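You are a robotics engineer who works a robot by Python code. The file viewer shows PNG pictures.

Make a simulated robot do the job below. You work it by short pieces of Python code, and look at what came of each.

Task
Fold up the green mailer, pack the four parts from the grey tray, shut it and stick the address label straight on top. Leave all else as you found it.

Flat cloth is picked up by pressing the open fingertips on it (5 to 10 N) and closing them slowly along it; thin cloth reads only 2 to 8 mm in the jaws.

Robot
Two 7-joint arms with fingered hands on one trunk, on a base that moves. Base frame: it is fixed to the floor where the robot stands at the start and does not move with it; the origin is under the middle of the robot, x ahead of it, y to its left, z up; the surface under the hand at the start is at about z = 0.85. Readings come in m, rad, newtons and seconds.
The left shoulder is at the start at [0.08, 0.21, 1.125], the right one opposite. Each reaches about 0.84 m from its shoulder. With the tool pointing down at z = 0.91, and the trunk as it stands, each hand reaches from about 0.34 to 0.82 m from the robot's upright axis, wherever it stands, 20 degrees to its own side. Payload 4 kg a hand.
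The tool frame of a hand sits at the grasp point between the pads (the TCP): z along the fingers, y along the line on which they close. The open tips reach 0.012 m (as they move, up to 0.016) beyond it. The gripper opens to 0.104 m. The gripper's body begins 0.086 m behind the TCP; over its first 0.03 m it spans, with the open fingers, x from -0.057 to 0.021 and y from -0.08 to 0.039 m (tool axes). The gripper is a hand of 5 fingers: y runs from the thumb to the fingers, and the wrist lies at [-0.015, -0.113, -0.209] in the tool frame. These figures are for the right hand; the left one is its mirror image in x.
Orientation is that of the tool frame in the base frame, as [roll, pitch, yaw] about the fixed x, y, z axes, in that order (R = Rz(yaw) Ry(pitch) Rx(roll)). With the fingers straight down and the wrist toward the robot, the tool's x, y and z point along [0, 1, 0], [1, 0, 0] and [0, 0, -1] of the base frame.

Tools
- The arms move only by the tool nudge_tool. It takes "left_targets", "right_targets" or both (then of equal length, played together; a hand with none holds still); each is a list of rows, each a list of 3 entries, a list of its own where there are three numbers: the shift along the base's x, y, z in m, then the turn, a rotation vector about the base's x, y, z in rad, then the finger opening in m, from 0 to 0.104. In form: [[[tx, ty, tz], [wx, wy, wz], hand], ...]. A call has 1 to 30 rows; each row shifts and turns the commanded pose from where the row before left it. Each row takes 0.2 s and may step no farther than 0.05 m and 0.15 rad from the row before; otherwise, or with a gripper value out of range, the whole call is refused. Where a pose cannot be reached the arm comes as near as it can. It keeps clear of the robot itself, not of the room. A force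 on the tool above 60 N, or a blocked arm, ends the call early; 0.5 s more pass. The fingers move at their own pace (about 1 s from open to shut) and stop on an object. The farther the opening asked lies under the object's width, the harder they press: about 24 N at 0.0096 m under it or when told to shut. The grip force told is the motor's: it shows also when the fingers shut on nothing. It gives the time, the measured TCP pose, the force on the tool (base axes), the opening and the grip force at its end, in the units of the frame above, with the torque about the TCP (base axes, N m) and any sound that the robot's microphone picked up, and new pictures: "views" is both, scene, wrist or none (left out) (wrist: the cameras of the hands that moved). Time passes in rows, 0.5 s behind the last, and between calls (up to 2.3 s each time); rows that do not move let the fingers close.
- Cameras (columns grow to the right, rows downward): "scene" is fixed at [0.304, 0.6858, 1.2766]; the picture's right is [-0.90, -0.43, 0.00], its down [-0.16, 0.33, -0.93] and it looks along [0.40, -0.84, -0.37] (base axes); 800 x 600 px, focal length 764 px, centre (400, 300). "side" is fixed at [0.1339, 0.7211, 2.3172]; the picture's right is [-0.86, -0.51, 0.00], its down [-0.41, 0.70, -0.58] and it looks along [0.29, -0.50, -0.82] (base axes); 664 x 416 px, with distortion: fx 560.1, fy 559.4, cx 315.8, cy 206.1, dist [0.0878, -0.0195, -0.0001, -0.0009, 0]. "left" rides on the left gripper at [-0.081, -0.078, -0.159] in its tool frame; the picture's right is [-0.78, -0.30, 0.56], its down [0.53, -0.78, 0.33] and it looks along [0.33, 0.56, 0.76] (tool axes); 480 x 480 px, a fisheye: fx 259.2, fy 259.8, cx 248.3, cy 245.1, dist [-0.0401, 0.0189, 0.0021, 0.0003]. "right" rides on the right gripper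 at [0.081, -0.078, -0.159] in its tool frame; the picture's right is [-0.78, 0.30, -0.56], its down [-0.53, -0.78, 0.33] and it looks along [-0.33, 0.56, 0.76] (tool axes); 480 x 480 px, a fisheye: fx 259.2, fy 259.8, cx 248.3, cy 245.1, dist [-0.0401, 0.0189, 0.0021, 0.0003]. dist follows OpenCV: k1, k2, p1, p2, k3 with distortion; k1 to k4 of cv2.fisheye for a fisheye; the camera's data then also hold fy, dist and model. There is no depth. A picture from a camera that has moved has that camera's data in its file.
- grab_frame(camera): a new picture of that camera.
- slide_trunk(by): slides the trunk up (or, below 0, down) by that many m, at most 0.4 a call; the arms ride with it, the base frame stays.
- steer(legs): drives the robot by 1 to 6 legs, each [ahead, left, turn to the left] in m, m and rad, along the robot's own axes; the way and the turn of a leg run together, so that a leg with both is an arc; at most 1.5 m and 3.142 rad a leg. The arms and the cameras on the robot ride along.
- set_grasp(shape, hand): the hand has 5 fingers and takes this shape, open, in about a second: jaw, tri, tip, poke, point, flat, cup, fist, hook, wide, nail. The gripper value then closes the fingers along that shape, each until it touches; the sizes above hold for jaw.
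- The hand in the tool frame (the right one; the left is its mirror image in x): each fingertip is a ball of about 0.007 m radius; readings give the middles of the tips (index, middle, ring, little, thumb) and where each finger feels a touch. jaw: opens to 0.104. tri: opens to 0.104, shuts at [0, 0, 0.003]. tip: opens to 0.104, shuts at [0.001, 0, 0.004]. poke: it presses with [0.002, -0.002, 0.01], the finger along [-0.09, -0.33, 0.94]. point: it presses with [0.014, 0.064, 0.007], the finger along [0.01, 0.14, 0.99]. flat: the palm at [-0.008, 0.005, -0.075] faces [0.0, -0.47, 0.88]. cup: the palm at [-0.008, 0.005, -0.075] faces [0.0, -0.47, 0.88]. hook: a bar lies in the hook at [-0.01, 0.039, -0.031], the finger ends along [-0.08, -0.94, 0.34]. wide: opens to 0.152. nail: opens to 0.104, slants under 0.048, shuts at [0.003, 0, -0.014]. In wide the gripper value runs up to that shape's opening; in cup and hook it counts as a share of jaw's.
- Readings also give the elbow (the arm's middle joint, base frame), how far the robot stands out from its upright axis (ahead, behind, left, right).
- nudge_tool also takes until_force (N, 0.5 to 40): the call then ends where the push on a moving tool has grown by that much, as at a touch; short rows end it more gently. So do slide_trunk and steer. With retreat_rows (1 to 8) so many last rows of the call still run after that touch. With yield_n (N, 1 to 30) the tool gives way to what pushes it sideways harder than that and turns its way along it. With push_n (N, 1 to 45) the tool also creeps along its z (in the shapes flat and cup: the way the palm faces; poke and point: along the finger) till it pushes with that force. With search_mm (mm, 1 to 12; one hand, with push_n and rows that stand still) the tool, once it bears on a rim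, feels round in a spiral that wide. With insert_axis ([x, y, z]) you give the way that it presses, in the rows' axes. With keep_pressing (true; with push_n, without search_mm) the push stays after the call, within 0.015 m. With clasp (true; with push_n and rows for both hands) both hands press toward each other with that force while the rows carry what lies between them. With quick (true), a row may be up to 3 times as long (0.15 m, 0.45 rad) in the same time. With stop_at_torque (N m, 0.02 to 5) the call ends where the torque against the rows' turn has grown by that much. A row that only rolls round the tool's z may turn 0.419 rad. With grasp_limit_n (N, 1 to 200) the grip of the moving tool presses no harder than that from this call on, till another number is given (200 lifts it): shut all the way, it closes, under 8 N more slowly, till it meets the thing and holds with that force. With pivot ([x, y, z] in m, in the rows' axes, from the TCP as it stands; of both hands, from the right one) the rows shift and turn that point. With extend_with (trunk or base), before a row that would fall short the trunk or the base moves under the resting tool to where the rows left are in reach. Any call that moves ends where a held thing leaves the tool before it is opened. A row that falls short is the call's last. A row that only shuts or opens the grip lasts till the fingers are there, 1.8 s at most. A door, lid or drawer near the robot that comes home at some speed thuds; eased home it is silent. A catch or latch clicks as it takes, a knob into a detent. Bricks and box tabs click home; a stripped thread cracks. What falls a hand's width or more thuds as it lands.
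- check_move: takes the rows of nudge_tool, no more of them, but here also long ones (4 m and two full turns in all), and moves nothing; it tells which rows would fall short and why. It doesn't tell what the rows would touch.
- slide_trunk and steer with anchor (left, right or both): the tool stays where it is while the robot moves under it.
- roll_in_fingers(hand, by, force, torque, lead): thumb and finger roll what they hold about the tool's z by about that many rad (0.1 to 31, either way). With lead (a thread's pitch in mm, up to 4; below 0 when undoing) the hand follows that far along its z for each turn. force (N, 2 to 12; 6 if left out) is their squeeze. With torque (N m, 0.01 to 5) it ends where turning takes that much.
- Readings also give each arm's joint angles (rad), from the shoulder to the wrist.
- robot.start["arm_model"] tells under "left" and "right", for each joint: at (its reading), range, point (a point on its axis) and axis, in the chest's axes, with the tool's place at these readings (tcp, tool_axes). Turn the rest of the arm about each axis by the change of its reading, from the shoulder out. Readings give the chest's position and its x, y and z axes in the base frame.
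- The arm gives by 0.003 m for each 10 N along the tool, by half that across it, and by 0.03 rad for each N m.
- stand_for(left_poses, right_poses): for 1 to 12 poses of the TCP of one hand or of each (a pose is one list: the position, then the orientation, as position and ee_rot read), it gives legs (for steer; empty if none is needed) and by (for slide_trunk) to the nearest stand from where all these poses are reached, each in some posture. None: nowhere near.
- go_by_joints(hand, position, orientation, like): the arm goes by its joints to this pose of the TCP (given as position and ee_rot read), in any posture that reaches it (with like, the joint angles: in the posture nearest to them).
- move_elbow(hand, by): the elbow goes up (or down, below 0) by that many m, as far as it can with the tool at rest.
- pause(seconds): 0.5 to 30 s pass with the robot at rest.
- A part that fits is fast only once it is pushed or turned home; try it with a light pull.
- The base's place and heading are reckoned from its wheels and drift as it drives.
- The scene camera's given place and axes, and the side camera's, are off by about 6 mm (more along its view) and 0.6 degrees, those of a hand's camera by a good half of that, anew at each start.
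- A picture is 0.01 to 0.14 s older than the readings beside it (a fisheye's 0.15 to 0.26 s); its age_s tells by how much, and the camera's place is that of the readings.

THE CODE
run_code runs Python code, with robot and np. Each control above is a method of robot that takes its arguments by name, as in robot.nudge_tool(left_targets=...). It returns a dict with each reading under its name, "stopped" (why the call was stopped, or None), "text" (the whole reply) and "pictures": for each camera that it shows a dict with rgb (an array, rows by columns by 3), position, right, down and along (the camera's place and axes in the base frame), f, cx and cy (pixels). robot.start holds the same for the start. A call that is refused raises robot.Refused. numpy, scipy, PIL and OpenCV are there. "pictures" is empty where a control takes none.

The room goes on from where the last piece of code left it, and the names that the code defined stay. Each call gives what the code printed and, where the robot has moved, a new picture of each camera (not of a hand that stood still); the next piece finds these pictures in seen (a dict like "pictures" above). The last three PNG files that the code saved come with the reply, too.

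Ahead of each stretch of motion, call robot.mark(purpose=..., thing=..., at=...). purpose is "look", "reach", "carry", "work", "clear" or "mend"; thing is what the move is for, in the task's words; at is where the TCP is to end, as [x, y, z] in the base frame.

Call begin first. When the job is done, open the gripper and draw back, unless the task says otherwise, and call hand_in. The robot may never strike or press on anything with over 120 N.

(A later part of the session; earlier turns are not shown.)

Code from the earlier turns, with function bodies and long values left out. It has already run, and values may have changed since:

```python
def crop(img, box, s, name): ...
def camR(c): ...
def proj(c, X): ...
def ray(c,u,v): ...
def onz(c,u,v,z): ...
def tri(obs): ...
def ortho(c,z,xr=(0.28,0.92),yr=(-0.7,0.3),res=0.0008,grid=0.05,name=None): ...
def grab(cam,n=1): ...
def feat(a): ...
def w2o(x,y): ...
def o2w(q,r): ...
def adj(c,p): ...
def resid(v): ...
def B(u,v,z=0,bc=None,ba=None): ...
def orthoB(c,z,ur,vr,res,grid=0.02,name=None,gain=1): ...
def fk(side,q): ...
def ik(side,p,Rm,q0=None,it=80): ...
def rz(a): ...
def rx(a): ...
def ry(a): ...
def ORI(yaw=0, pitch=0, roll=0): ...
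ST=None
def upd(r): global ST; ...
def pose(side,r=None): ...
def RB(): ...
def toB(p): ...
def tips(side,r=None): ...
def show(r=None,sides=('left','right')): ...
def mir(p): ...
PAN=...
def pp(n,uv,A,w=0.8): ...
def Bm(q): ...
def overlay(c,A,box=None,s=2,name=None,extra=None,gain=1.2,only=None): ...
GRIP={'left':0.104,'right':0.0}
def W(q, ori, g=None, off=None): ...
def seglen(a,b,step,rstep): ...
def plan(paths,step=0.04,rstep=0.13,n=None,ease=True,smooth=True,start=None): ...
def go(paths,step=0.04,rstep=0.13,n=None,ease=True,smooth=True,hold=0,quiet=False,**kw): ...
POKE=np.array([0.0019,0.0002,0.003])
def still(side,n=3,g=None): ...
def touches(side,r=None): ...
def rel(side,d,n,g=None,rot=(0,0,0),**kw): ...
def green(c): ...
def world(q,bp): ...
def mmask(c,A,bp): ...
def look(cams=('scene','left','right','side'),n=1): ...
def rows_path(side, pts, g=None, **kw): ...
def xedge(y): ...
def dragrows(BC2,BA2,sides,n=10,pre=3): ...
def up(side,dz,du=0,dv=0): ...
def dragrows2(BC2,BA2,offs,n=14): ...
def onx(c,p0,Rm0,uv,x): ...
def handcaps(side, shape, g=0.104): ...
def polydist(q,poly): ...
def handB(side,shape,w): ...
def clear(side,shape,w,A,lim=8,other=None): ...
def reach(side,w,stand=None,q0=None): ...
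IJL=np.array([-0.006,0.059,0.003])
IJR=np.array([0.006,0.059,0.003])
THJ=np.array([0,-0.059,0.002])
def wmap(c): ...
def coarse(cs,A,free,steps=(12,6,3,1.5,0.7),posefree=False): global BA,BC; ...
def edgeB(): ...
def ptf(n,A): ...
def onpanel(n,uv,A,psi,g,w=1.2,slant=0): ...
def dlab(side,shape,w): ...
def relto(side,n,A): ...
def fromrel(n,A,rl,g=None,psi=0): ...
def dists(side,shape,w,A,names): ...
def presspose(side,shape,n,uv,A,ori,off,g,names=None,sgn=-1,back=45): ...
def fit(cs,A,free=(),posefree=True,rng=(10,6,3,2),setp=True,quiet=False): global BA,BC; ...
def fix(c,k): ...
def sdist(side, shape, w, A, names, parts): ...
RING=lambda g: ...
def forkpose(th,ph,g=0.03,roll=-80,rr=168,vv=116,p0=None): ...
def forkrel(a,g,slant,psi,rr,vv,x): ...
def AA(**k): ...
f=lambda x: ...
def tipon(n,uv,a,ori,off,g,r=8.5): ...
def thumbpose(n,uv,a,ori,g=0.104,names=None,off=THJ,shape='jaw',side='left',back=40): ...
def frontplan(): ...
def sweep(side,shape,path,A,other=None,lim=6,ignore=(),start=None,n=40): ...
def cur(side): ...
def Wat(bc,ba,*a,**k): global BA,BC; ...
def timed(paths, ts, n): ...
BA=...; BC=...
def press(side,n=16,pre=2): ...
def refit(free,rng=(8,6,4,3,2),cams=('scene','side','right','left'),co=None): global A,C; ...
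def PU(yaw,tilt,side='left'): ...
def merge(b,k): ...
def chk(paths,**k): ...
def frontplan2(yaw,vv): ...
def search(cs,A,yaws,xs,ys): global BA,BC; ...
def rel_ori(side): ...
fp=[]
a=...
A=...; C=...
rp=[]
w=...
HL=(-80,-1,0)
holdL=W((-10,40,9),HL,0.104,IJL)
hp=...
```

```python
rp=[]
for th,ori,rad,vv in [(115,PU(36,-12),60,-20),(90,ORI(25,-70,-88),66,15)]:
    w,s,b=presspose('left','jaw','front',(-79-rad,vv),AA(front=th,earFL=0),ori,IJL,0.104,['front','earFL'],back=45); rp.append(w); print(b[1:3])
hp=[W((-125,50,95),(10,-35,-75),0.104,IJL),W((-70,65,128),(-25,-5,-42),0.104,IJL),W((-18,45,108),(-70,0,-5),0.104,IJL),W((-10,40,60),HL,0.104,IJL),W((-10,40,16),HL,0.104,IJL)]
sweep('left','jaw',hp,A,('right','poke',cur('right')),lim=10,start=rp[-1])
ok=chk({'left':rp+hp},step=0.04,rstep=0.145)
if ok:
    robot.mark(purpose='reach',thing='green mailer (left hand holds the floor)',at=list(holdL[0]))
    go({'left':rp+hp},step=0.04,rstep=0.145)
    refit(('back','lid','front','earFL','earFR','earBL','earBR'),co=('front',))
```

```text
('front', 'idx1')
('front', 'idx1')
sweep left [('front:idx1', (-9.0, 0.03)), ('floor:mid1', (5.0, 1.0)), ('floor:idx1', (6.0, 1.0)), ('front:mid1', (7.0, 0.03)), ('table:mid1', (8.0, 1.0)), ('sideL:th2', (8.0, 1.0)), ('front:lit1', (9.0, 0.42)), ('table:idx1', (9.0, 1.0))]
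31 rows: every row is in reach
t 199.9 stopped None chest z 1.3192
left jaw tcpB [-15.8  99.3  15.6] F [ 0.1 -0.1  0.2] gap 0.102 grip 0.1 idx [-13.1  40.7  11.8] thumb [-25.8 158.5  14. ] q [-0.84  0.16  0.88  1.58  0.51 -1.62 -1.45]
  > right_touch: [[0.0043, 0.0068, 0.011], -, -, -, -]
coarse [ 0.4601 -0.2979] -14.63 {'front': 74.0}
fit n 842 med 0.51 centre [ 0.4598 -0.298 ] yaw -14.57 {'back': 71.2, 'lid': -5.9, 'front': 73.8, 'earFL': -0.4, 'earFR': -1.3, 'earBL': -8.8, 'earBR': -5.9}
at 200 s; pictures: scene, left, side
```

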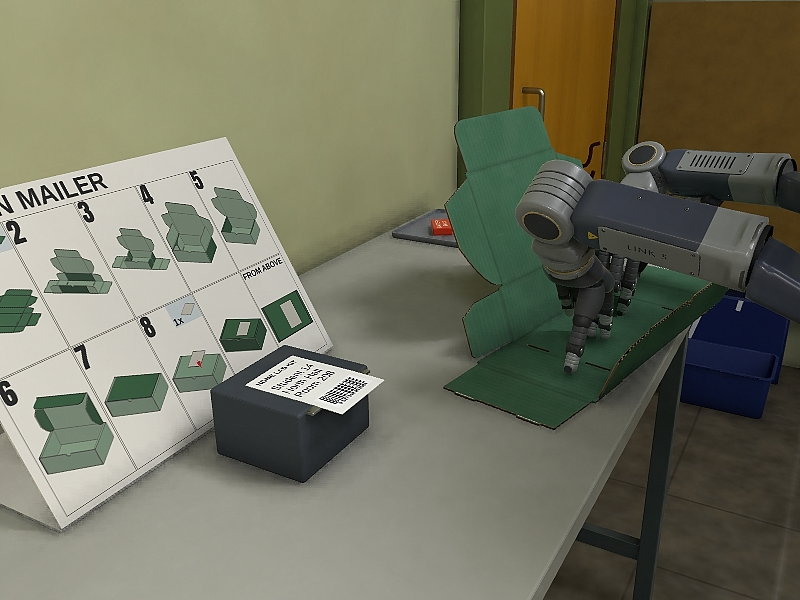

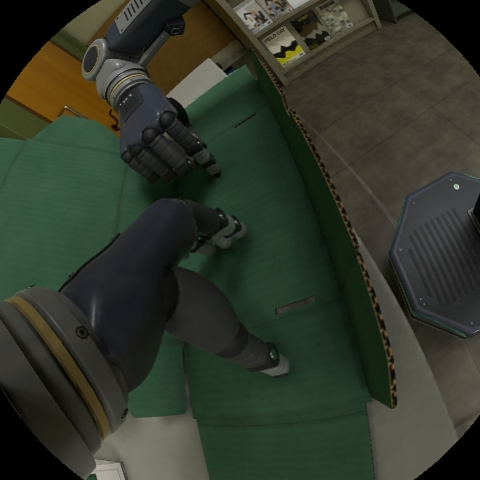

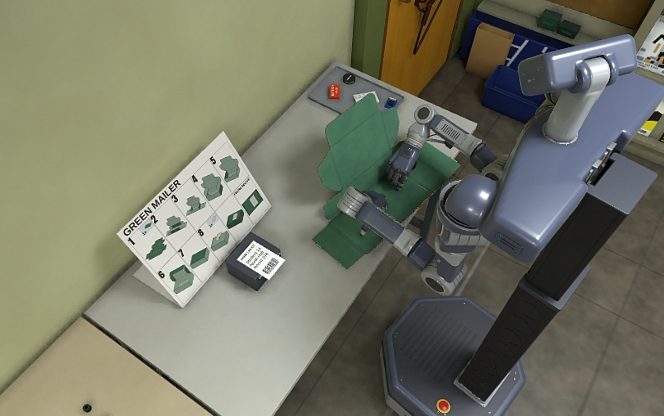

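```python
robot.mark(purpose='work',thing='green mailer (left hand holds the floor)',at=list(holdL[0]))
press('left',16,pre=1); show(sides=['left']); touches('left')
LH=('left','jaw',cur('left'))
def earpath(side,ear,wall,steps,off,th0,other,g=0.104,shape='jaw',k=13):
    sg=1 if side=='left' else -1; su=1 if wall=='back' else -1; out=[]
    for e,ori,rad,h in steps:
        a=AA(**{ear:e,wall:th0+k*np.cos(np.radians(e))*min(1,max(0,(e+8)/20))})
        w,s,b=presspose(side,shape,ear,(su*(79+h),sg*(119.5+rad)),a,ori,off,g,[ear],back=22); out.append(w)
        print(' ',e,round(s),b[2:],np.round(toB(w[0]+w[1]@off)*1e3),clear(side,shape,w,a,lim=6,other=other))
    return out
st=[(-6,(5,-28,0),38,42),(20,(5,-28,0),42,42),(50,(5,-28,0),48,42),(80,(5,-28,0),52,42),(110,(0,-28,0),54,42),(135,(0,-28,0),55,42),(158,(0,-28,0),55,42)]
bp_=earpath('right','earBR','back',st,IJR,A['back'],LH)
st=[(0,(35,28,0),50,42),(30,(35,28,0),52,42),(60,(35,28,0),53,42),(90,(30,28,0),54,42),(115,(25,28,0),55,42),(138,(20,26,0),55,42),(158,(20,24,0),55,42)]
A_=A; A=AA(earBR=85); fp_=earpath('right','earFR','front',st,THJ,A['front'],LH); A=A_
```

```text
t 201.2 stopped None chest z 1.3195
left jaw tcpB [-14.7  99.4  11.8] F [-0.7  3.9 16.6] gap 0.1015 grip 0.1 idx [-11.9  40.6   9.8] thumb [-24.8 158.8   9.2] q [-0.83  0.15  0.89  1.57  0.55 -1.6  -1.47]
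  > left_mean force: [-0.53, 3.5, 15.24]
  > left_touch: [-, [0.0083, 0.0603, 0.0115], -, -, [0.0002, -0.0606, 0.0078]]
  > right_mean force: [3.2, -0.77, 15.57]
  > right_touch: [[0.0049, 0.0068, 0.0106], -, -, -, -]
touch [None, [0.0083, 0.0603, 0.0115], None, None, [0.0002, -0.0606, 0.0078]]
touch in box mm [array([ 3.8, 41.1,  1.8]), array([-24.6, 159. ,   2.6])]
  -6 15 ('idx1', array([ 151., -158.,   -7.])) [ 109. -156.   35.] dustR:palm -9; dustR:idx0 -6; dustR:mid0 -3; earBR:idx1 0; earBR:mid1 3; earBR:idx0 4; earBR:ring1 5;
  20 9 ('idx1', array([ 121., -161.,   -7.])) [  77. -162.   43.] earBR:idx1 -0; dustR:palm 0;
  50 9 ('idx1', array([ 145., -170.,   -7.])) [  56. -157.   48.] earBR:idx1 -0;
  80 9 ('idx1', array([ 121., -171.,   -8.])) [  43. -137.   55.] earBR:idx1 0;
  110 9 ('idx1', array([ 121., -174.,   -7.])) [  46. -109.   61.] earBR:idx1 -0;
  135 9 ('idx1', array([ 121., -175.,   -7.])) [ 59. -86.  59.] earBR:idx1 -0;
  158 9 ('idx1', array([ 121., -174.,   -8.])) [ 76. -72.  51.] earBR:idx1 0;
  0 14 ('th1', array([-142., -171.,  -10.])) [-100. -169.   39.] earFR:th1 -0; earFR:th2 2;
  30 11 ('th1', array([-142., -173.,  -10.])) [ -66. -170.   44.] earFR:th1 -0; earFR:th2 2;
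  60 11 ('th1', array([-142., -175.,  -10.])) [ -46. -156.   49.] earFR:th1 0; earFR:th2 2;
  90 11 ('th1', array([-142., -178.,  -11.])) [ -39. -130.   56.] earFR:th1 0; earFR:th2 2;
  115 9 ('th2', array([-121., -174.,   -8.])) [ -45. -104.   60.] earFR:th2 -0; earFR:th1 1;
  138 10 ('th2', array([-121., -174.,   -8.])) [-58. -85.  58.] earFR:th2 0; earFR:th1 4;
  158 10 ('th2', array([-121., -174.,   -8.])) [-73. -72.  52.] earFR:th2 0;
at 201 s; pictures: scene, side
```

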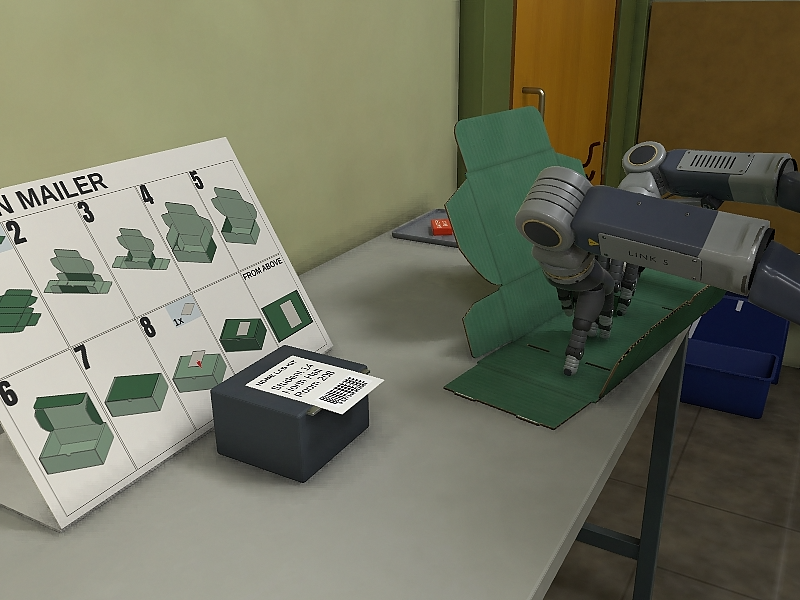

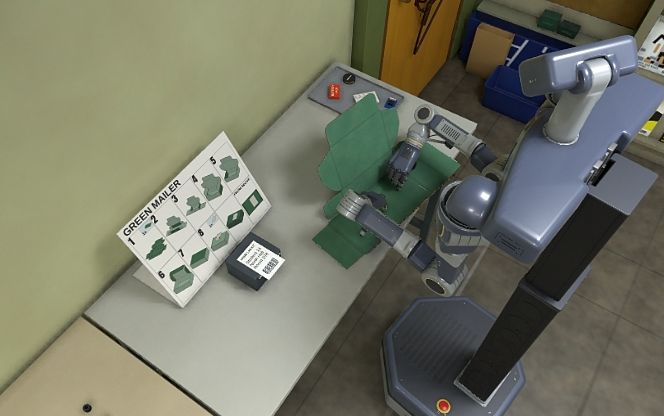

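```python
st=[(-6,(8,-18,22),52,42),(20,(8,-22,16),52,42),(50,(6,-28,8),52,42),(80,(5,-28,0),53,42),(110,(0,-28,0),54,42),(135,(0,-28,0),55,42),(153,(0,-28,0),55,42)]
bp_=earpath('right','earBR','back',st,IJR,A['back'],LH)
t0_=toB(bp_[0][0]+bp_[0][1]@IJR)*1e3
out1=[up('right',20),W((15,-90,85),(70,10,0),0,POKE),W((35,-215,110),(25,-12,12),0,POKE)]
sweep('right','poke',out1,A,LH,lim=10)
wj=(out1[-1][0],out1[-1][1],0.104); GRIP['right']=0.104
in1=[W((120,-222,75),(8,-18,22),0.104,IJR),W((124,-205,t0_[2]+3),(8,-18,22),0.104,IJR),W(t0_+[8,0,0],(8,-18,22),0.104,IJR)]
print(clear('right','jaw',wj,A,lim=10)); sweep('right','jaw',in1,A,LH,lim=10,start=wj); GRIP['right']=0
ok=chk({'right':out1+in1+bp_})
```

```text
-6 19 ('idx1', array([ 147., -182.,   -7.])) [ 114. -169.   34.] earBR:idx1 0; earBR:mid1 4; earBR:idx0 6;
  20 9 ('idx1', array([ 121., -171.,   -8.])) [  74. -171.   44.] earBR:idx1 0;
  50 9 ('idx1', array([ 121., -172.,   -8.])) [  53. -159.   48.] earBR:idx1 0;
  80 9 ('idx1', array([ 121., -172.,   -7.])) [  42. -137.   55.] earBR:idx1 -0;
  110 9 ('idx1', array([ 121., -174.,   -7.])) [  46. -109.   61.] earBR:idx1 -0;
  135 9 ('idx1', array([ 121., -175.,   -7.])) [ 59. -86.  59.] earBR:idx1 -0;
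  153 9 ('idx1', array([ 121., -174.,   -7.])) [ 72. -74.  53.] earBR:idx1 -0;
sweep right [('floor:idx1', (4.0, 0.03)), ('table:idx1', (6.0, 0.03))]

sweep right [('earBR:idx1', (7.0, 1.0))]
26 rows: every row is in reach
at 201 s; pictures: scene, side
```

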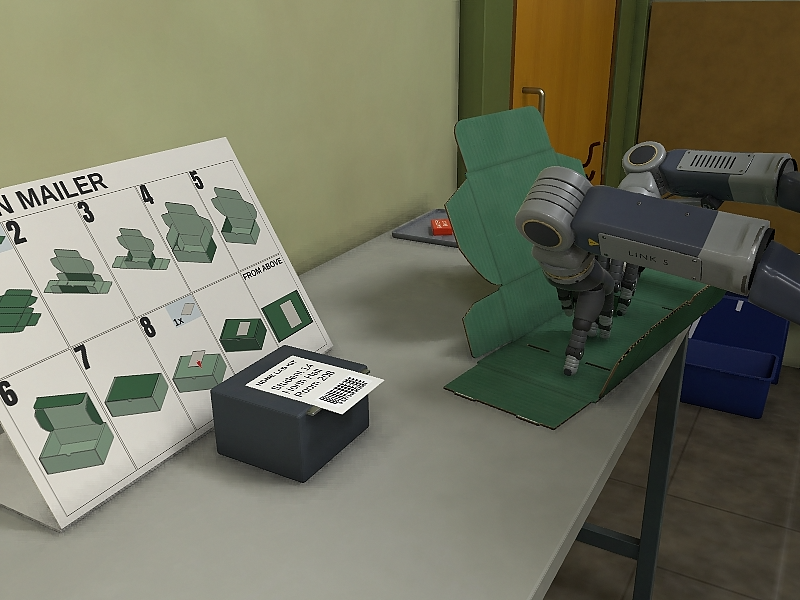

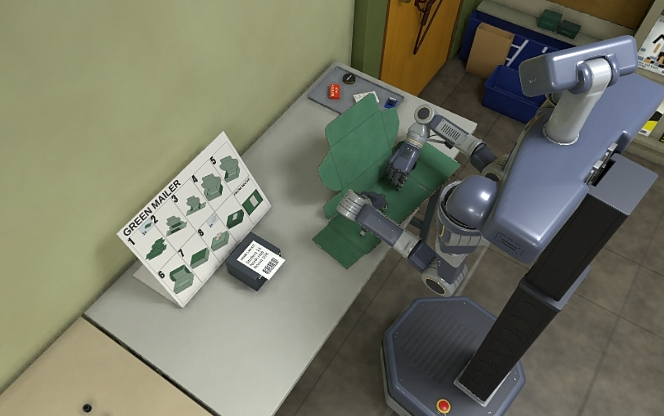

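```python
_plan=plan
def cmdpose(s):
    p,Rm=pose(s); F=np.array(ST[s+'_contact_force'])
    if np.linalg.norm(F)>2.5: p=p-0.0002*F-0.00016*Rm[:,2]*(F@Rm[:,2])
    return p,Rm
def plan(paths,step=0.04,rstep=0.13,n=None,ease=True,smooth=True,start=None):
    st={s:cmdpose(s) for s in paths}; st.update(start or {})
    return _plan(paths,step,rstep,n,ease,smooth,st)
robot.mark(purpose='reach',thing='green mailer right back ear',at=list(in1[-1][0]))
go({'right':out1},quiet=True)
upd(robot.set_grasp(shape='jaw',hand='right')); GRIP['right']=0.104
go({'right':in1},step=0.03)
refit(('back','lid','front','earBR','earFR'))
```

```text
t 207.7 stopped None chest z 1.3196
right jaw tcpB [  67.9 -185.2   53.5] F [-0.8  0.2 -0.3] gap 0.0969 grip 0.0 idx [ 120.2 -171.6   35.6] thumb [  12.  -192.3   69.9] q [-0.    0.3   0.36  1.53  0.33 -1.62 -0.22]
  > left_touch: [-, [0.0075, 0.0618, 0.0123], -, -, [-0.0028, -0.0611, 0.0086]]
fit n 917 med 0.51 centre [ 0.4602 -0.2973] yaw -14.71 {'back': 71.7, 'lid': -6.4, 'front': 73.1, 'earBR': -8.3, 'earFR': -0.5}
at 209 s; pictures: scene, right, left, side
```

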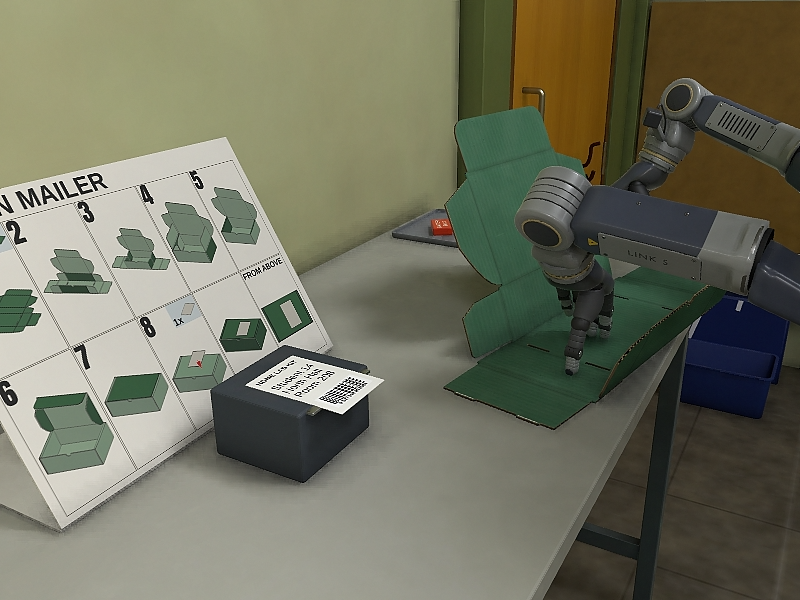

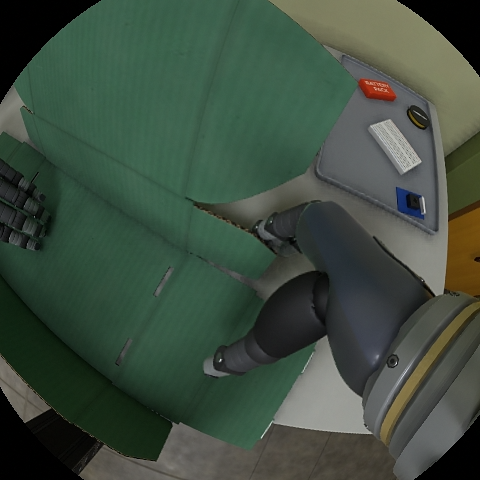

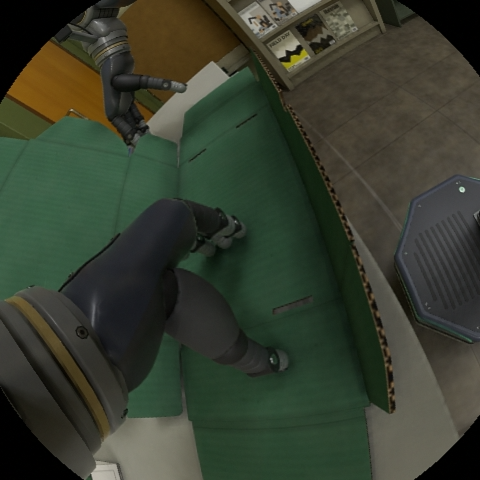

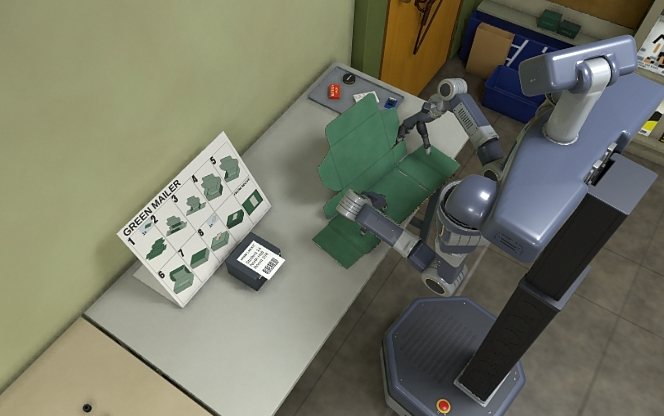

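```python
show(sides=['left'])
robot.mark(purpose='work',thing='green mailer right back ear',at=list(bp_[-1][0]))
go({'right':bp_},step=0.015,hold=2); touches('right')
A['earBR']=145; A['back']=62; refit(('back','lid','front','earBR','earFR'),co=('back','earBR'))
overlay(C['right'],A,(60,100,400,440),2.5,'a.png',gain=1.6,only=['back','earBR','floor','sideR','earFR','front'])
```

```text
t 207.7 stopped None chest z 1.3196
left jaw tcpB [-16.8  98.3  13. ] F [-2.9  6.  17.3] gap 0.0921 grip 0.0 idx [-14.   39.5  10.9] thumb [-25.7 154.   10.1] q [-0.83  0.15  0.89  1.57  0.55 -1.6  -1.47]
  > left_touch: [-, [0.0075, 0.0618, 0.0123], -, -, [-0.0028, -0.0611, 0.0086]]
t 213.8 stopped None chest z 1.3196
right jaw tcpB [ 20.6 -80.3  82.2] F [ 0.1 -0.2 -0.1] gap 0.097 grip 0.0 idx [ 70.2 -73.5  52.6] thumb [-32.5 -80.4 107.4] q [-0.33  0.34  0.07  1.66 -0.08 -1.84  0.28]
  > left_mean force: [-0.57, 3.66, 15.59]
  > left_touch: [-, [0.0079, 0.0628, 0.011], -, -, [-0.0029, -0.061, 0.0096]]
  > right_mean force: [-0.62, -0.63, -0.14]
  > right_touch: [-, [-0.0074, 0.0725, -0.0172], -, -, -]
touch [None, [-0.0074, 0.0725, -0.0172], None, None, None]
touch in box mm [array([ 92.8, -87.6,  63.7])]
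coarse [ 0.4602 -0.2973] -14.71 {'back': 68.0, 'earBR': 157.0}
fit n 885 med 0.54 centre [ 0.4602 -0.2976] yaw -14.78 {'back': 67.3, 'lid': -8.3, 'front': 73.4, 'earBR': 155.6, 'earFR': -1.0}
at 215 s; pictures: scene, right, side, a.png
```

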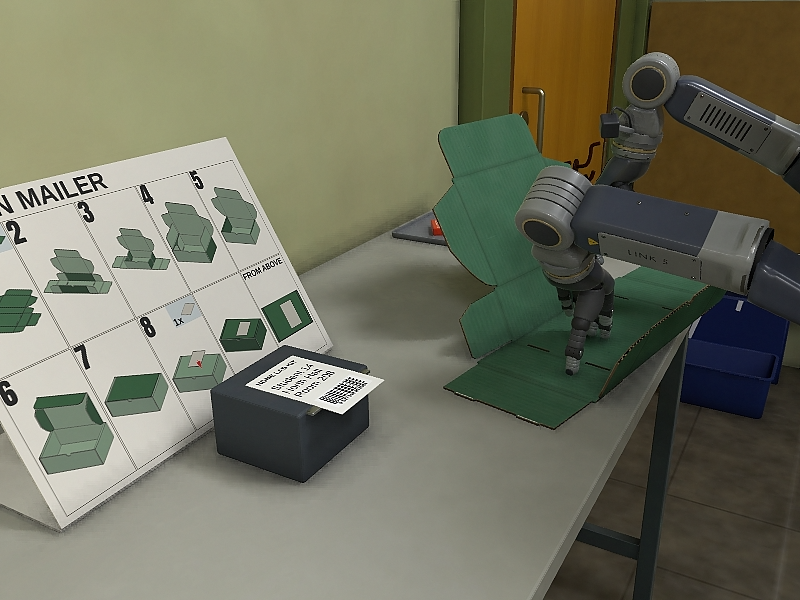

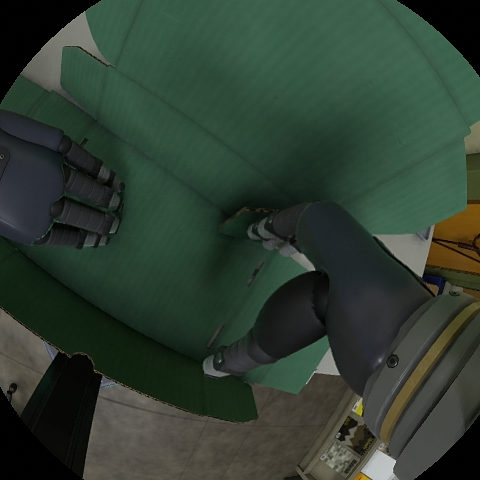

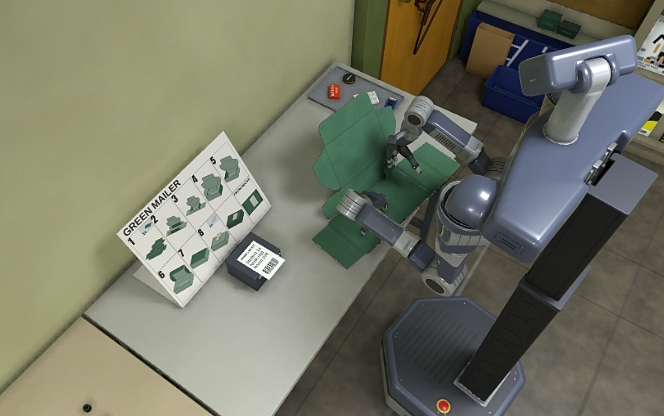

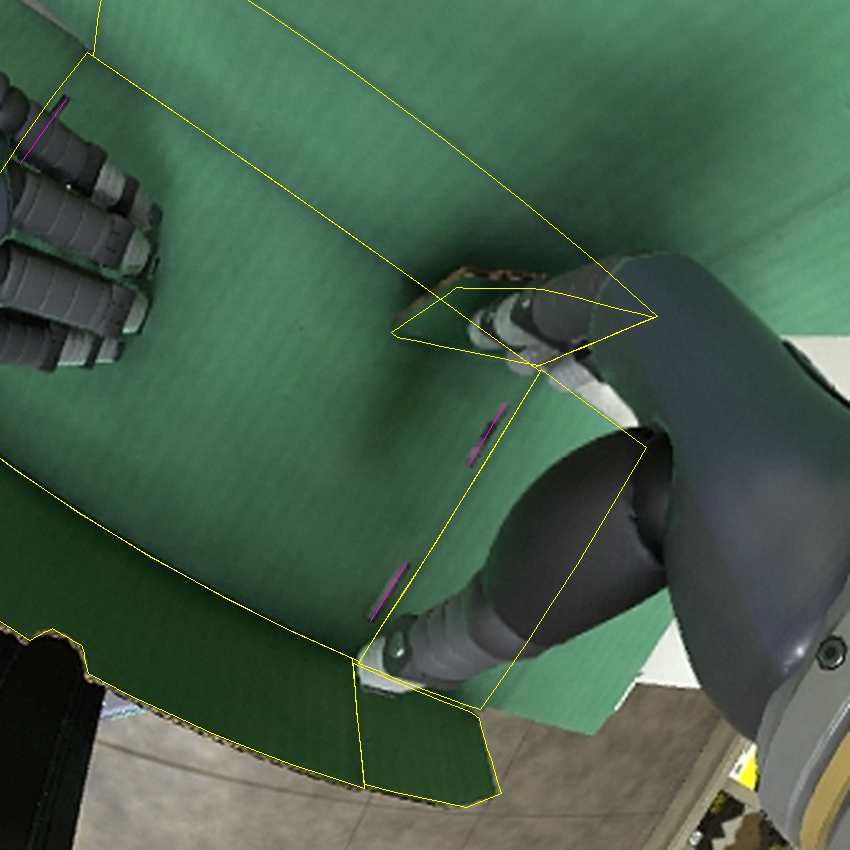

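```python
A.update(back=71,lid=-7,earBR=85)
st=[(0,(35,28,0),50,42),(30,(35,28,0),52,42),(60,(35,28,0),53,42),(90,(30,28,0),54,42),(115,(25,28,0),55,42),(138,(20,26,0),55,42),(156,(20,24,0),55,42)]
fp_=earpath('right','earFR','front',st,THJ,A['front'],LH,k=8)
t0_=toB(fp_[0][0]+fp_[0][1]@THJ)*1e3
rl=[bp_[4],W((36,-145,60),(5,-24,0),0.104,IJR)]
tr=[W((-90,-175,112),(15,-5,0),0.104,THJ),W((-124,-176,80),(30,20,0),0.104,THJ),W((-122,-173,48),(35,28,0),0.104,THJ),W(t0_+[-8,0,1],(35,28,0),0.104,THJ)]
sweep('right','jaw',tr,A,LH,lim=8,start=rl[-1])
if chk({'right':rl+tr+fp_}):
    robot.mark(purpose='reach',thing='green mailer right front ear',at=list(tr[-1][0]))
    go({'right':rl+tr},step=0.035,rstep=0.14)
    refit(('back','lid','front','earBR','earFR'),co=('earBR',))
    overlay(C['right'],A,(0,0,400,440),2,'a.png',gain=1.6,only=['back','earBR','floor','sideR','earFR','front'])
```

```text
0 15 ('th1', array([-149., -171.,  -10.])) [-103. -169.   38.] earFR:th1 0; earFR:th2 3;
  30 13 ('th1', array([-142., -174.,  -10.])) [ -71. -171.   45.] earFR:th1 -0; earFR:th2 2;
  60 12 ('th1', array([-142., -176.,  -11.])) [ -49. -156.   51.] earFR:th1 0; earFR:th2 3;
  90 11 ('th1', array([-142., -178.,  -10.])) [ -39. -130.   56.] earFR:th1 -0; earFR:th2 2;
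  115 9 ('th2', array([-121., -174.,   -8.])) [ -43. -104.   59.] earFR:th2 -0; earFR:th1 1;
  138 10 ('th2', array([-121., -174.,   -8.])) [-55. -85.  56.] earFR:th2 -0; earFR:th1 3;
  156 10 ('th2', array([-121., -174.,   -8.])) [-68. -73.  52.] earFR:th2 0; earFR:th1 6;
sweep right [('earFR:th1', (3.0, 1.0)), ('earFR:th2', (6.0, 1.0))]
17 rows: every row is in reach
t 220.8 stopped None chest z 1.32
right jaw tcpB [ -70.  -141.2   71.2] F [ 0.2 -0.1  1.4] gap 0.0974 grip 0.1 idx [ -30.5 -106.7   96. ] thumb [-111.7 -170.1   41.5] q [-0.43 -0.78  0.41  2.    1.5  -0.51 -1.39]
  > left_touch: [-, [0.0079, 0.0618, 0.0109], -, -, [-0.004, -0.0611, 0.009]]
coarse [ 0.4602 -0.2976] -14.78 {'earBR': 100.0}
fit n 1024 med 0.5 centre [ 0.46   -0.2975] yaw -14.67 {'back': 66.4, 'lid': -8.1, 'front': 73.3, 'earBR': 95.6, 'earFR': -0.3}
at 222 s; pictures: scene, right, side, a.png
```

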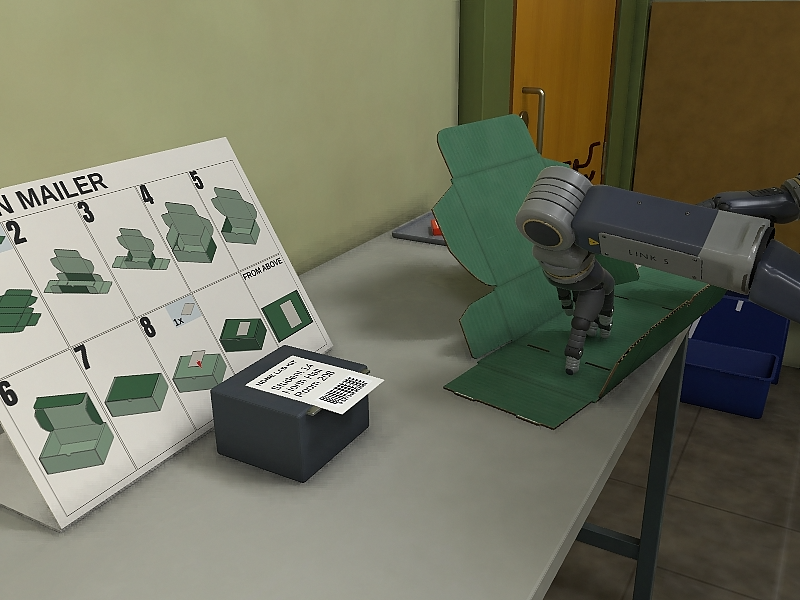

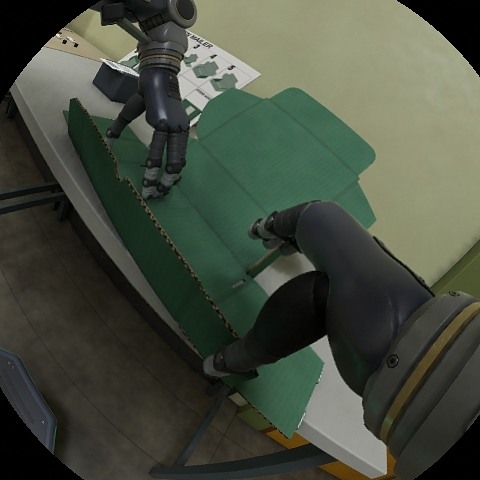

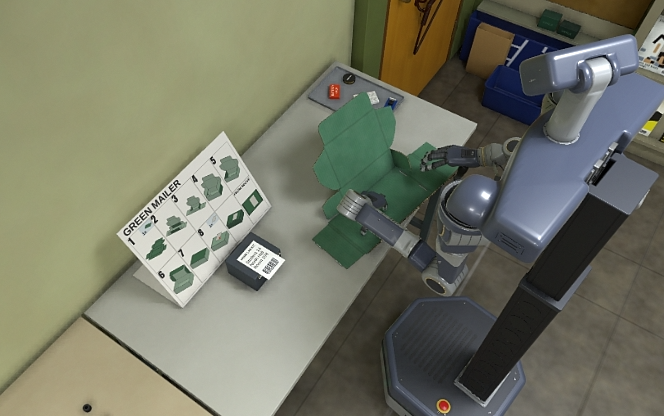

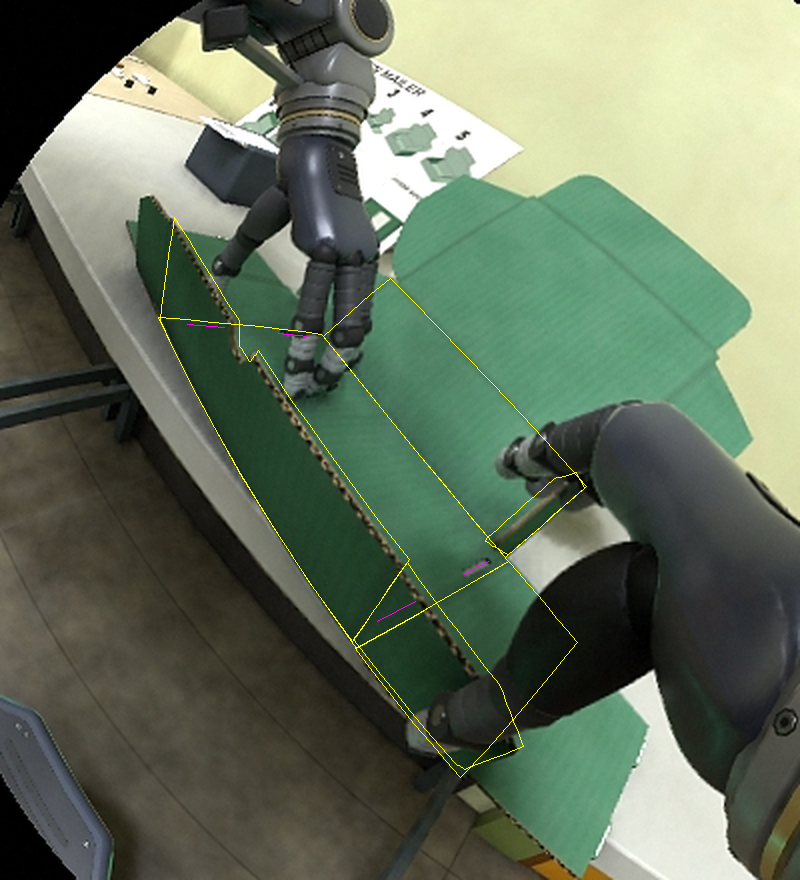

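```python
import inspect
print(A, BC, BA)
print(len(fp_), fp_[0])
print(PAN)
print(IJL,IJR,THJ,POKE,GRIP)
show()
```

```text
{'back': 66.38306150376171, 'lid': -8.07763020709949, 'dustL': 1.2171708293074668, 'earBL': -8.801762971898947, 'earBR': 95.58806091660763, 'front': 73.34023021269977, 'dustR': -1.1716301726723823, 'sideL': 0.31714945213052337, 'sideR': -0.4372791771760314, 'earFL': -0.4185992183742236, 'earFR': -0.3284596870852432} [ 0.46   -0.2975] -0.25599015729908076
7 (array([ 0.3655, -0.4176,  0.9178]), array([[-0.3456,  0.8285,  0.4405],
       [ 0.9384,  0.3052,  0.1623],
       [ 0.    ,  0.4695, -0.8829]]), 0.104)
{'floor': (None, None, None, [(-79, -123), (79, -123), (79, 123), (-79, 123)]), 'front': ('floor', (-79, 0), (0, 1), [(-79, -119.5), (-154, -119.5), (-154, -11), (-144, -6), (-144, 6), (-154, 11), (-154, 119.5), (-79, 119.5)]), 'back': ('floor', (79, 0), (0, -1), [(79, -119.5), (154, -119.5), (154, 119.5), (79, 119.5)]), 'lid': ('back', (154, 0), (0, -1), [(154, -112), (309, -112), (309, 112), (154, 112)]), 'tuck': ('lid', (309, 0), (0, -1), [(309, -108), (362, -106), (374, -101), (379, -90), (379, 90), (374, 101), (362, 106), (309, 108)]), 'earFL': ('front', (0, 119.5), (1, 0), [(-82, 119.5), (-83, 190), (-86, 194), (-135, 194), (-149, 170), (-152, 119.5)]), 'earBL': ('back', (0, 119.5), (1, 0), [(82, 119.5), (83, 190), (86, 194), (135, 194), (149, 170), (152, 119.5)]), 'sideL': ('floor', (0, 123), (1, 0), [(-80, 123), (-80, 197), (80, 197), (80, 123)]), 'spineL': ('sideL', (0, 197), (1, 0), [(-78, 197), (-77, 204), (77, 204), (78, 197)]), 'innerL': ('spineL', (0, 204), (1, 0), [(-76, 204), (-73, 277), (-56, 277), (-56, 280.5), (-28, 280.5), (-28, 277), (28, 277), (28, 280.5), (56, 280.5), (56, 277), (73, 277), (76, 204)]), 'dustL': ('lid', (0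, 112), (1, 0), [(157, 112), (162, 128), (172, 143), (222, 178), (280, 178), (302, 112)]), 'earFR': ('front', (0, -119.5), (-1, 0), [(-82, -119.5), (-83, -190), (-86, -194), (-135, -194), (-149, -170), (-152, -119.5)]), 'earBR': ('back', (0, -119.5), (-1, 0), [(82, -119.5), (83, -190), (86, -194), (135, -194), (149, -170), (152, -119.5)]), 'sideR': ('floor', (0, -123), (-1, 0), [(-80, -123), (-80, -197), (80, -197), (80, -123)]), 'spineR': ('sideR', (0, -197), (-1, 0), [(-78, -197), (-77, -204), (77, -204), (78, -197)]), 'innerR': ('spineR', (0, -204), (-1, 0), [(-76, -204), (-73, -277), (-56, -277), (-56, -280.5), (-28, -280.5), (-28, -277), (28, -277), (28, -280.5), (56, -280.5), (56, -277), (73, -277), (76, -204)]), 'dustR': ('lid', (0, -112), (-1, 0), [(157, -112), (162, -128), (172, -143), (222, -178), (280, -178), (302, -112)])}
[-0.006  0.059  0.003] [0.006 0.059 0.003] [ 0.    -0.059  0.002] [0.0019 0.0002 0.003 ] {'left': 0.104, 'right': 0.104}
t 220.8 stopped None chest z 1.32
left jaw tcpB [-14.3  98.5  13.1] F [-0.9  2.4 16.8] gap 0.0921 grip 0.0 idx [-11.5  39.7  11. ] thumb [-24.6 153.2  10.6] q [-0.83  0.16  0.89  1.57  0.55 -1.6  -1.47]
right jaw tcpB [ -70.1 -141.2   71.2] F [ 0.2 -0.1  1.4] gap 0.0974 grip 0.1 idx [ -30.5 -106.7   96. ] thumb [-111.8 -170.    41.5] q [-0.43 -0.78  0.41  2.    1.5  -0.51 -1.39]
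  > left_touch: [-, [0.0079, 0.0618, 0.0109], -, -, [-0.004, -0.0611, 0.009]]
at 222 s; pictures: none, as the robot has not moved
```

```python
from PIL import Image
C=look()
Image.fromarray(C['scene']['rgb']).save('scene.png')
overlay(C['side'],A,s=2,name='side.png')
overlay(C['right'],A,s=2,name='right.png')
```

```text
at 226 s; pictures: scene.png, side.png, right.png
```

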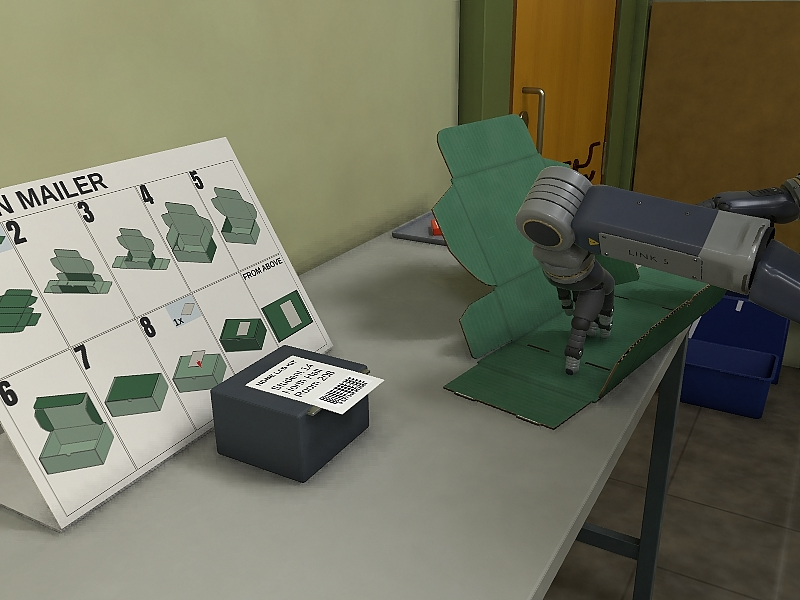

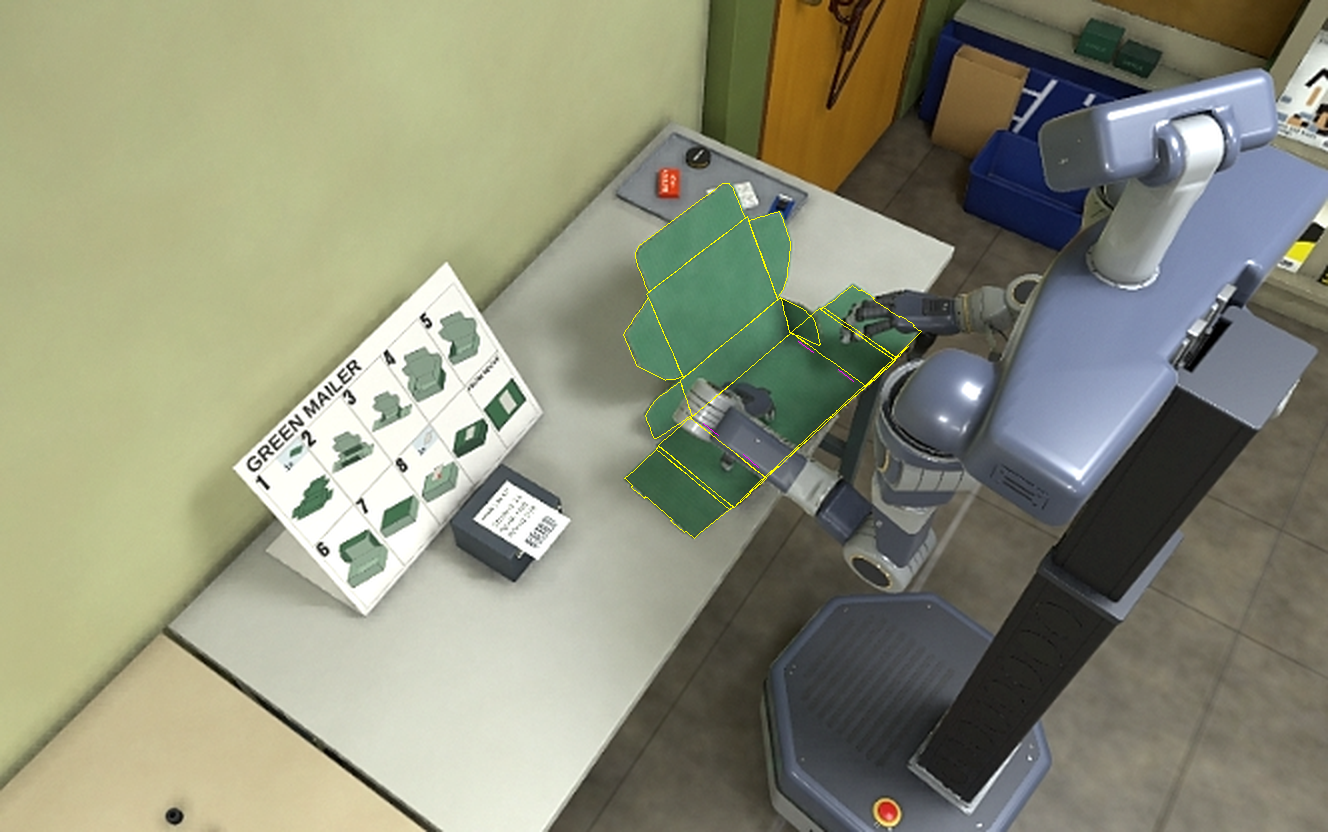

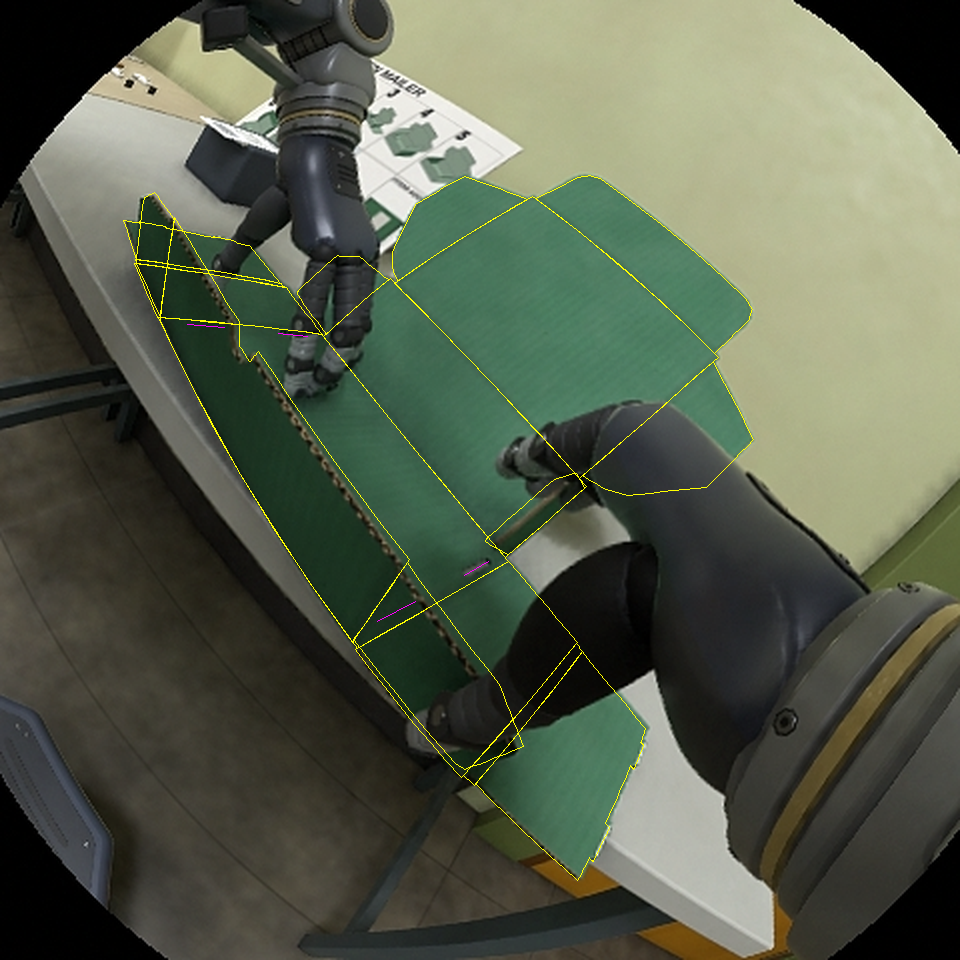

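```python
robot.mark(purpose='work',thing='green mailer: right front ear',at=[float(x) for x in fp_[-1][0]])
r=go({'right':fp_},step=0.015,hold=2)
touches('right')
```

```text
t 229.5 stopped None chest z 1.32
right jaw tcpB [-17.3 -54.7  76.6] F [ 0.8 -0.2  0.5] gap 0.0948 grip 0.0 idx [ 31.2 -30.7  97.8] thumb [-63.  -70.6  53. ] q [ 0.1  -0.55 -0.31  2.02  0.08 -0.44 -0.28]
  > left_mean force: [0.17, 3.04, 16.96]
  > left_touch: [-, [0.0079, 0.0628, 0.0107], -, -, [-0.0052, -0.0615, 0.0078]]
  > right_mean force: [0.12, -0.75, 0.38]
  > right_touch: [-, -, -, -, [0.0048, -0.0608, 0.0092]]
touch [None, None, None, None, [0.0048, -0.0608, 0.0092]]
touch in box mm [array([-67.5, -68.1,  43.4])]
at 230 s; pictures: scene, right, side
```

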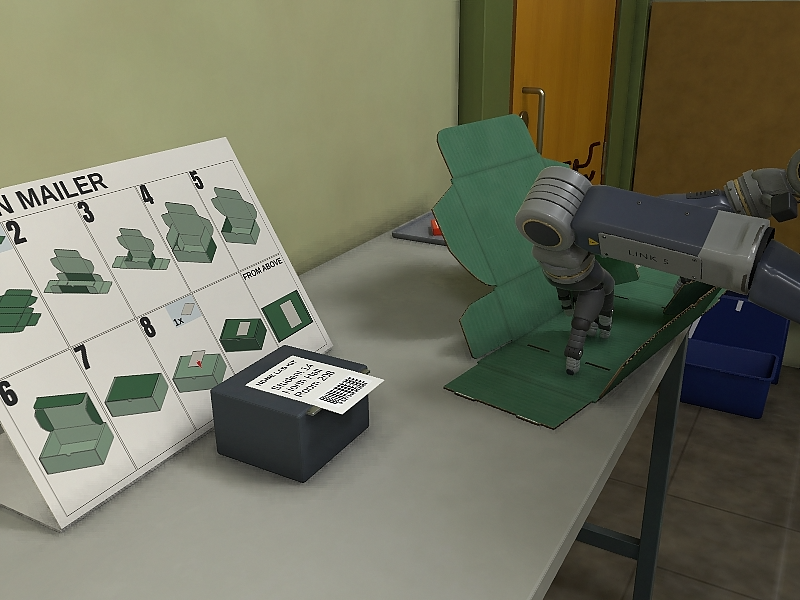

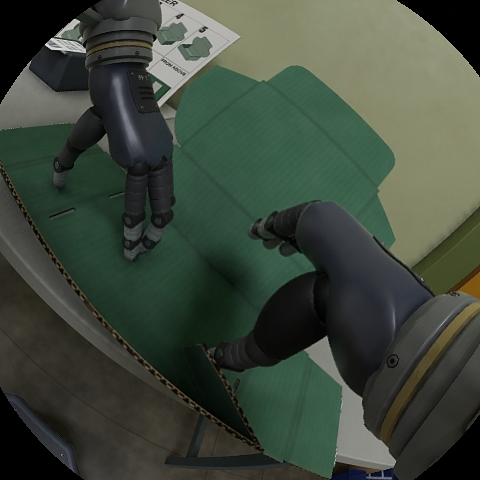

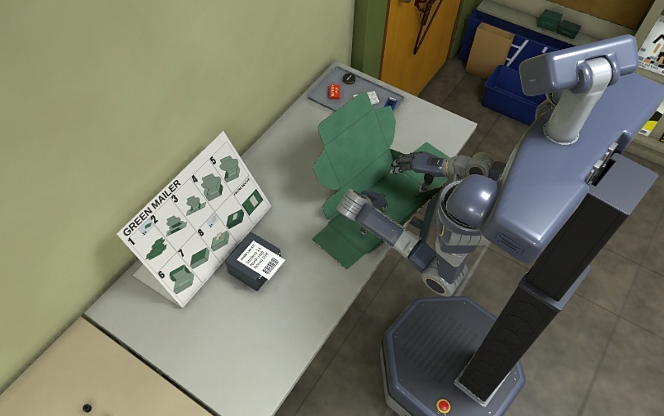

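```python
C=look()
A['earFR']=150; A['front']=58
cs=[C[k] for k in ('scene','side','right','left')]
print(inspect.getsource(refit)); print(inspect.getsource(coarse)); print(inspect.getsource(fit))
refit(['front','earFR'],co=['front','earFR'])
overlay(C['right'],A,s=2,name='right.png')
overlay(C['left'],A,s=2,name='left.png')
```

```text
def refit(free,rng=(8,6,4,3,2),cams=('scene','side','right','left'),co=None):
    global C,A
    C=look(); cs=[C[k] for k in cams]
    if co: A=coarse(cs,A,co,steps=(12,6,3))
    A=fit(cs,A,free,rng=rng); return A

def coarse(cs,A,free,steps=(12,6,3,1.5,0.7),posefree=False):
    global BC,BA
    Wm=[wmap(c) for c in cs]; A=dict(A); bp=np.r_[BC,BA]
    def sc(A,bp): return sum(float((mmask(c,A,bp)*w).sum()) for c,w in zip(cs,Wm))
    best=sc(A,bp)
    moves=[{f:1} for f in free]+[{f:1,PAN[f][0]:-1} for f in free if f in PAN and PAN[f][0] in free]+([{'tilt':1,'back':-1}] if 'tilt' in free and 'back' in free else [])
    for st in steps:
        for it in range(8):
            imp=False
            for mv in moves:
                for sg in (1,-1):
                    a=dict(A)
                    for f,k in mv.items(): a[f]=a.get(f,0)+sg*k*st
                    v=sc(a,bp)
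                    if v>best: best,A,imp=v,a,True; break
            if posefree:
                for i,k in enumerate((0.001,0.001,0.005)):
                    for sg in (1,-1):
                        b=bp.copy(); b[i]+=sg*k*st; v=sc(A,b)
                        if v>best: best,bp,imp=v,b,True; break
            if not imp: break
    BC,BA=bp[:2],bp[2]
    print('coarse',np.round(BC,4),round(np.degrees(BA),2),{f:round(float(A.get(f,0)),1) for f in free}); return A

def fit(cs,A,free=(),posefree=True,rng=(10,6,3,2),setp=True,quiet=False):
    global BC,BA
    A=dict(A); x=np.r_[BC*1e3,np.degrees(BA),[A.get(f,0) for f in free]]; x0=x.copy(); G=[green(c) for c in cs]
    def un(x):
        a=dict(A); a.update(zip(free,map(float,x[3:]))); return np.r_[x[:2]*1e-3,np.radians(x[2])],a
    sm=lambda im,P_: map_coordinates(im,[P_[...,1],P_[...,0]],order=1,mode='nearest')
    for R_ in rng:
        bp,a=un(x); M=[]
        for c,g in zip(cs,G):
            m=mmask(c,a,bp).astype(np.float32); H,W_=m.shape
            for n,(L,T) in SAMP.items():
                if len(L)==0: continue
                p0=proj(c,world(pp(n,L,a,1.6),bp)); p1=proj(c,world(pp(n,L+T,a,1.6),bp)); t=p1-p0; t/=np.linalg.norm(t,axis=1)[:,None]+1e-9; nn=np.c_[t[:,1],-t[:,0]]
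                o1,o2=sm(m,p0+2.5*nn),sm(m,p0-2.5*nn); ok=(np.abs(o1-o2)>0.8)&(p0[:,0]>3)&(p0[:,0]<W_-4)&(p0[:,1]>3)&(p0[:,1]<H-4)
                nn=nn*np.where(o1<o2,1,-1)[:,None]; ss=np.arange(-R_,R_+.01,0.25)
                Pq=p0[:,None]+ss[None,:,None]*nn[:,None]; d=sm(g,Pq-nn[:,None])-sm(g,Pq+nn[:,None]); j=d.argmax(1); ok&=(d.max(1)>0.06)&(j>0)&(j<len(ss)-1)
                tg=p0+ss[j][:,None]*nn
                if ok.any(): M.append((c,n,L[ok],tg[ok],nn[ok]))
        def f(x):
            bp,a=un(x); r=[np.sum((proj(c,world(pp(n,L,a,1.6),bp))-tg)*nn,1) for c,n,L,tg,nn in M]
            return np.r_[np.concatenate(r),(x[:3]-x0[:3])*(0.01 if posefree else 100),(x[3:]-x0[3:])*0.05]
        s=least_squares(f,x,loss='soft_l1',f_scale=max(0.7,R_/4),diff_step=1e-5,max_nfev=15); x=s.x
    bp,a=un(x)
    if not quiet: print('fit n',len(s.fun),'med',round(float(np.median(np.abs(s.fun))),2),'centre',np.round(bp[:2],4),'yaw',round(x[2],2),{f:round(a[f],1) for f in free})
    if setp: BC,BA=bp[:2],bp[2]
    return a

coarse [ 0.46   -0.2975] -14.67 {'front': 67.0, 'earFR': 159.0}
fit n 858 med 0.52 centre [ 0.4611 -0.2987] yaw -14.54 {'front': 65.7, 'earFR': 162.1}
at 234 s; pictures: right.png, left.png
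```

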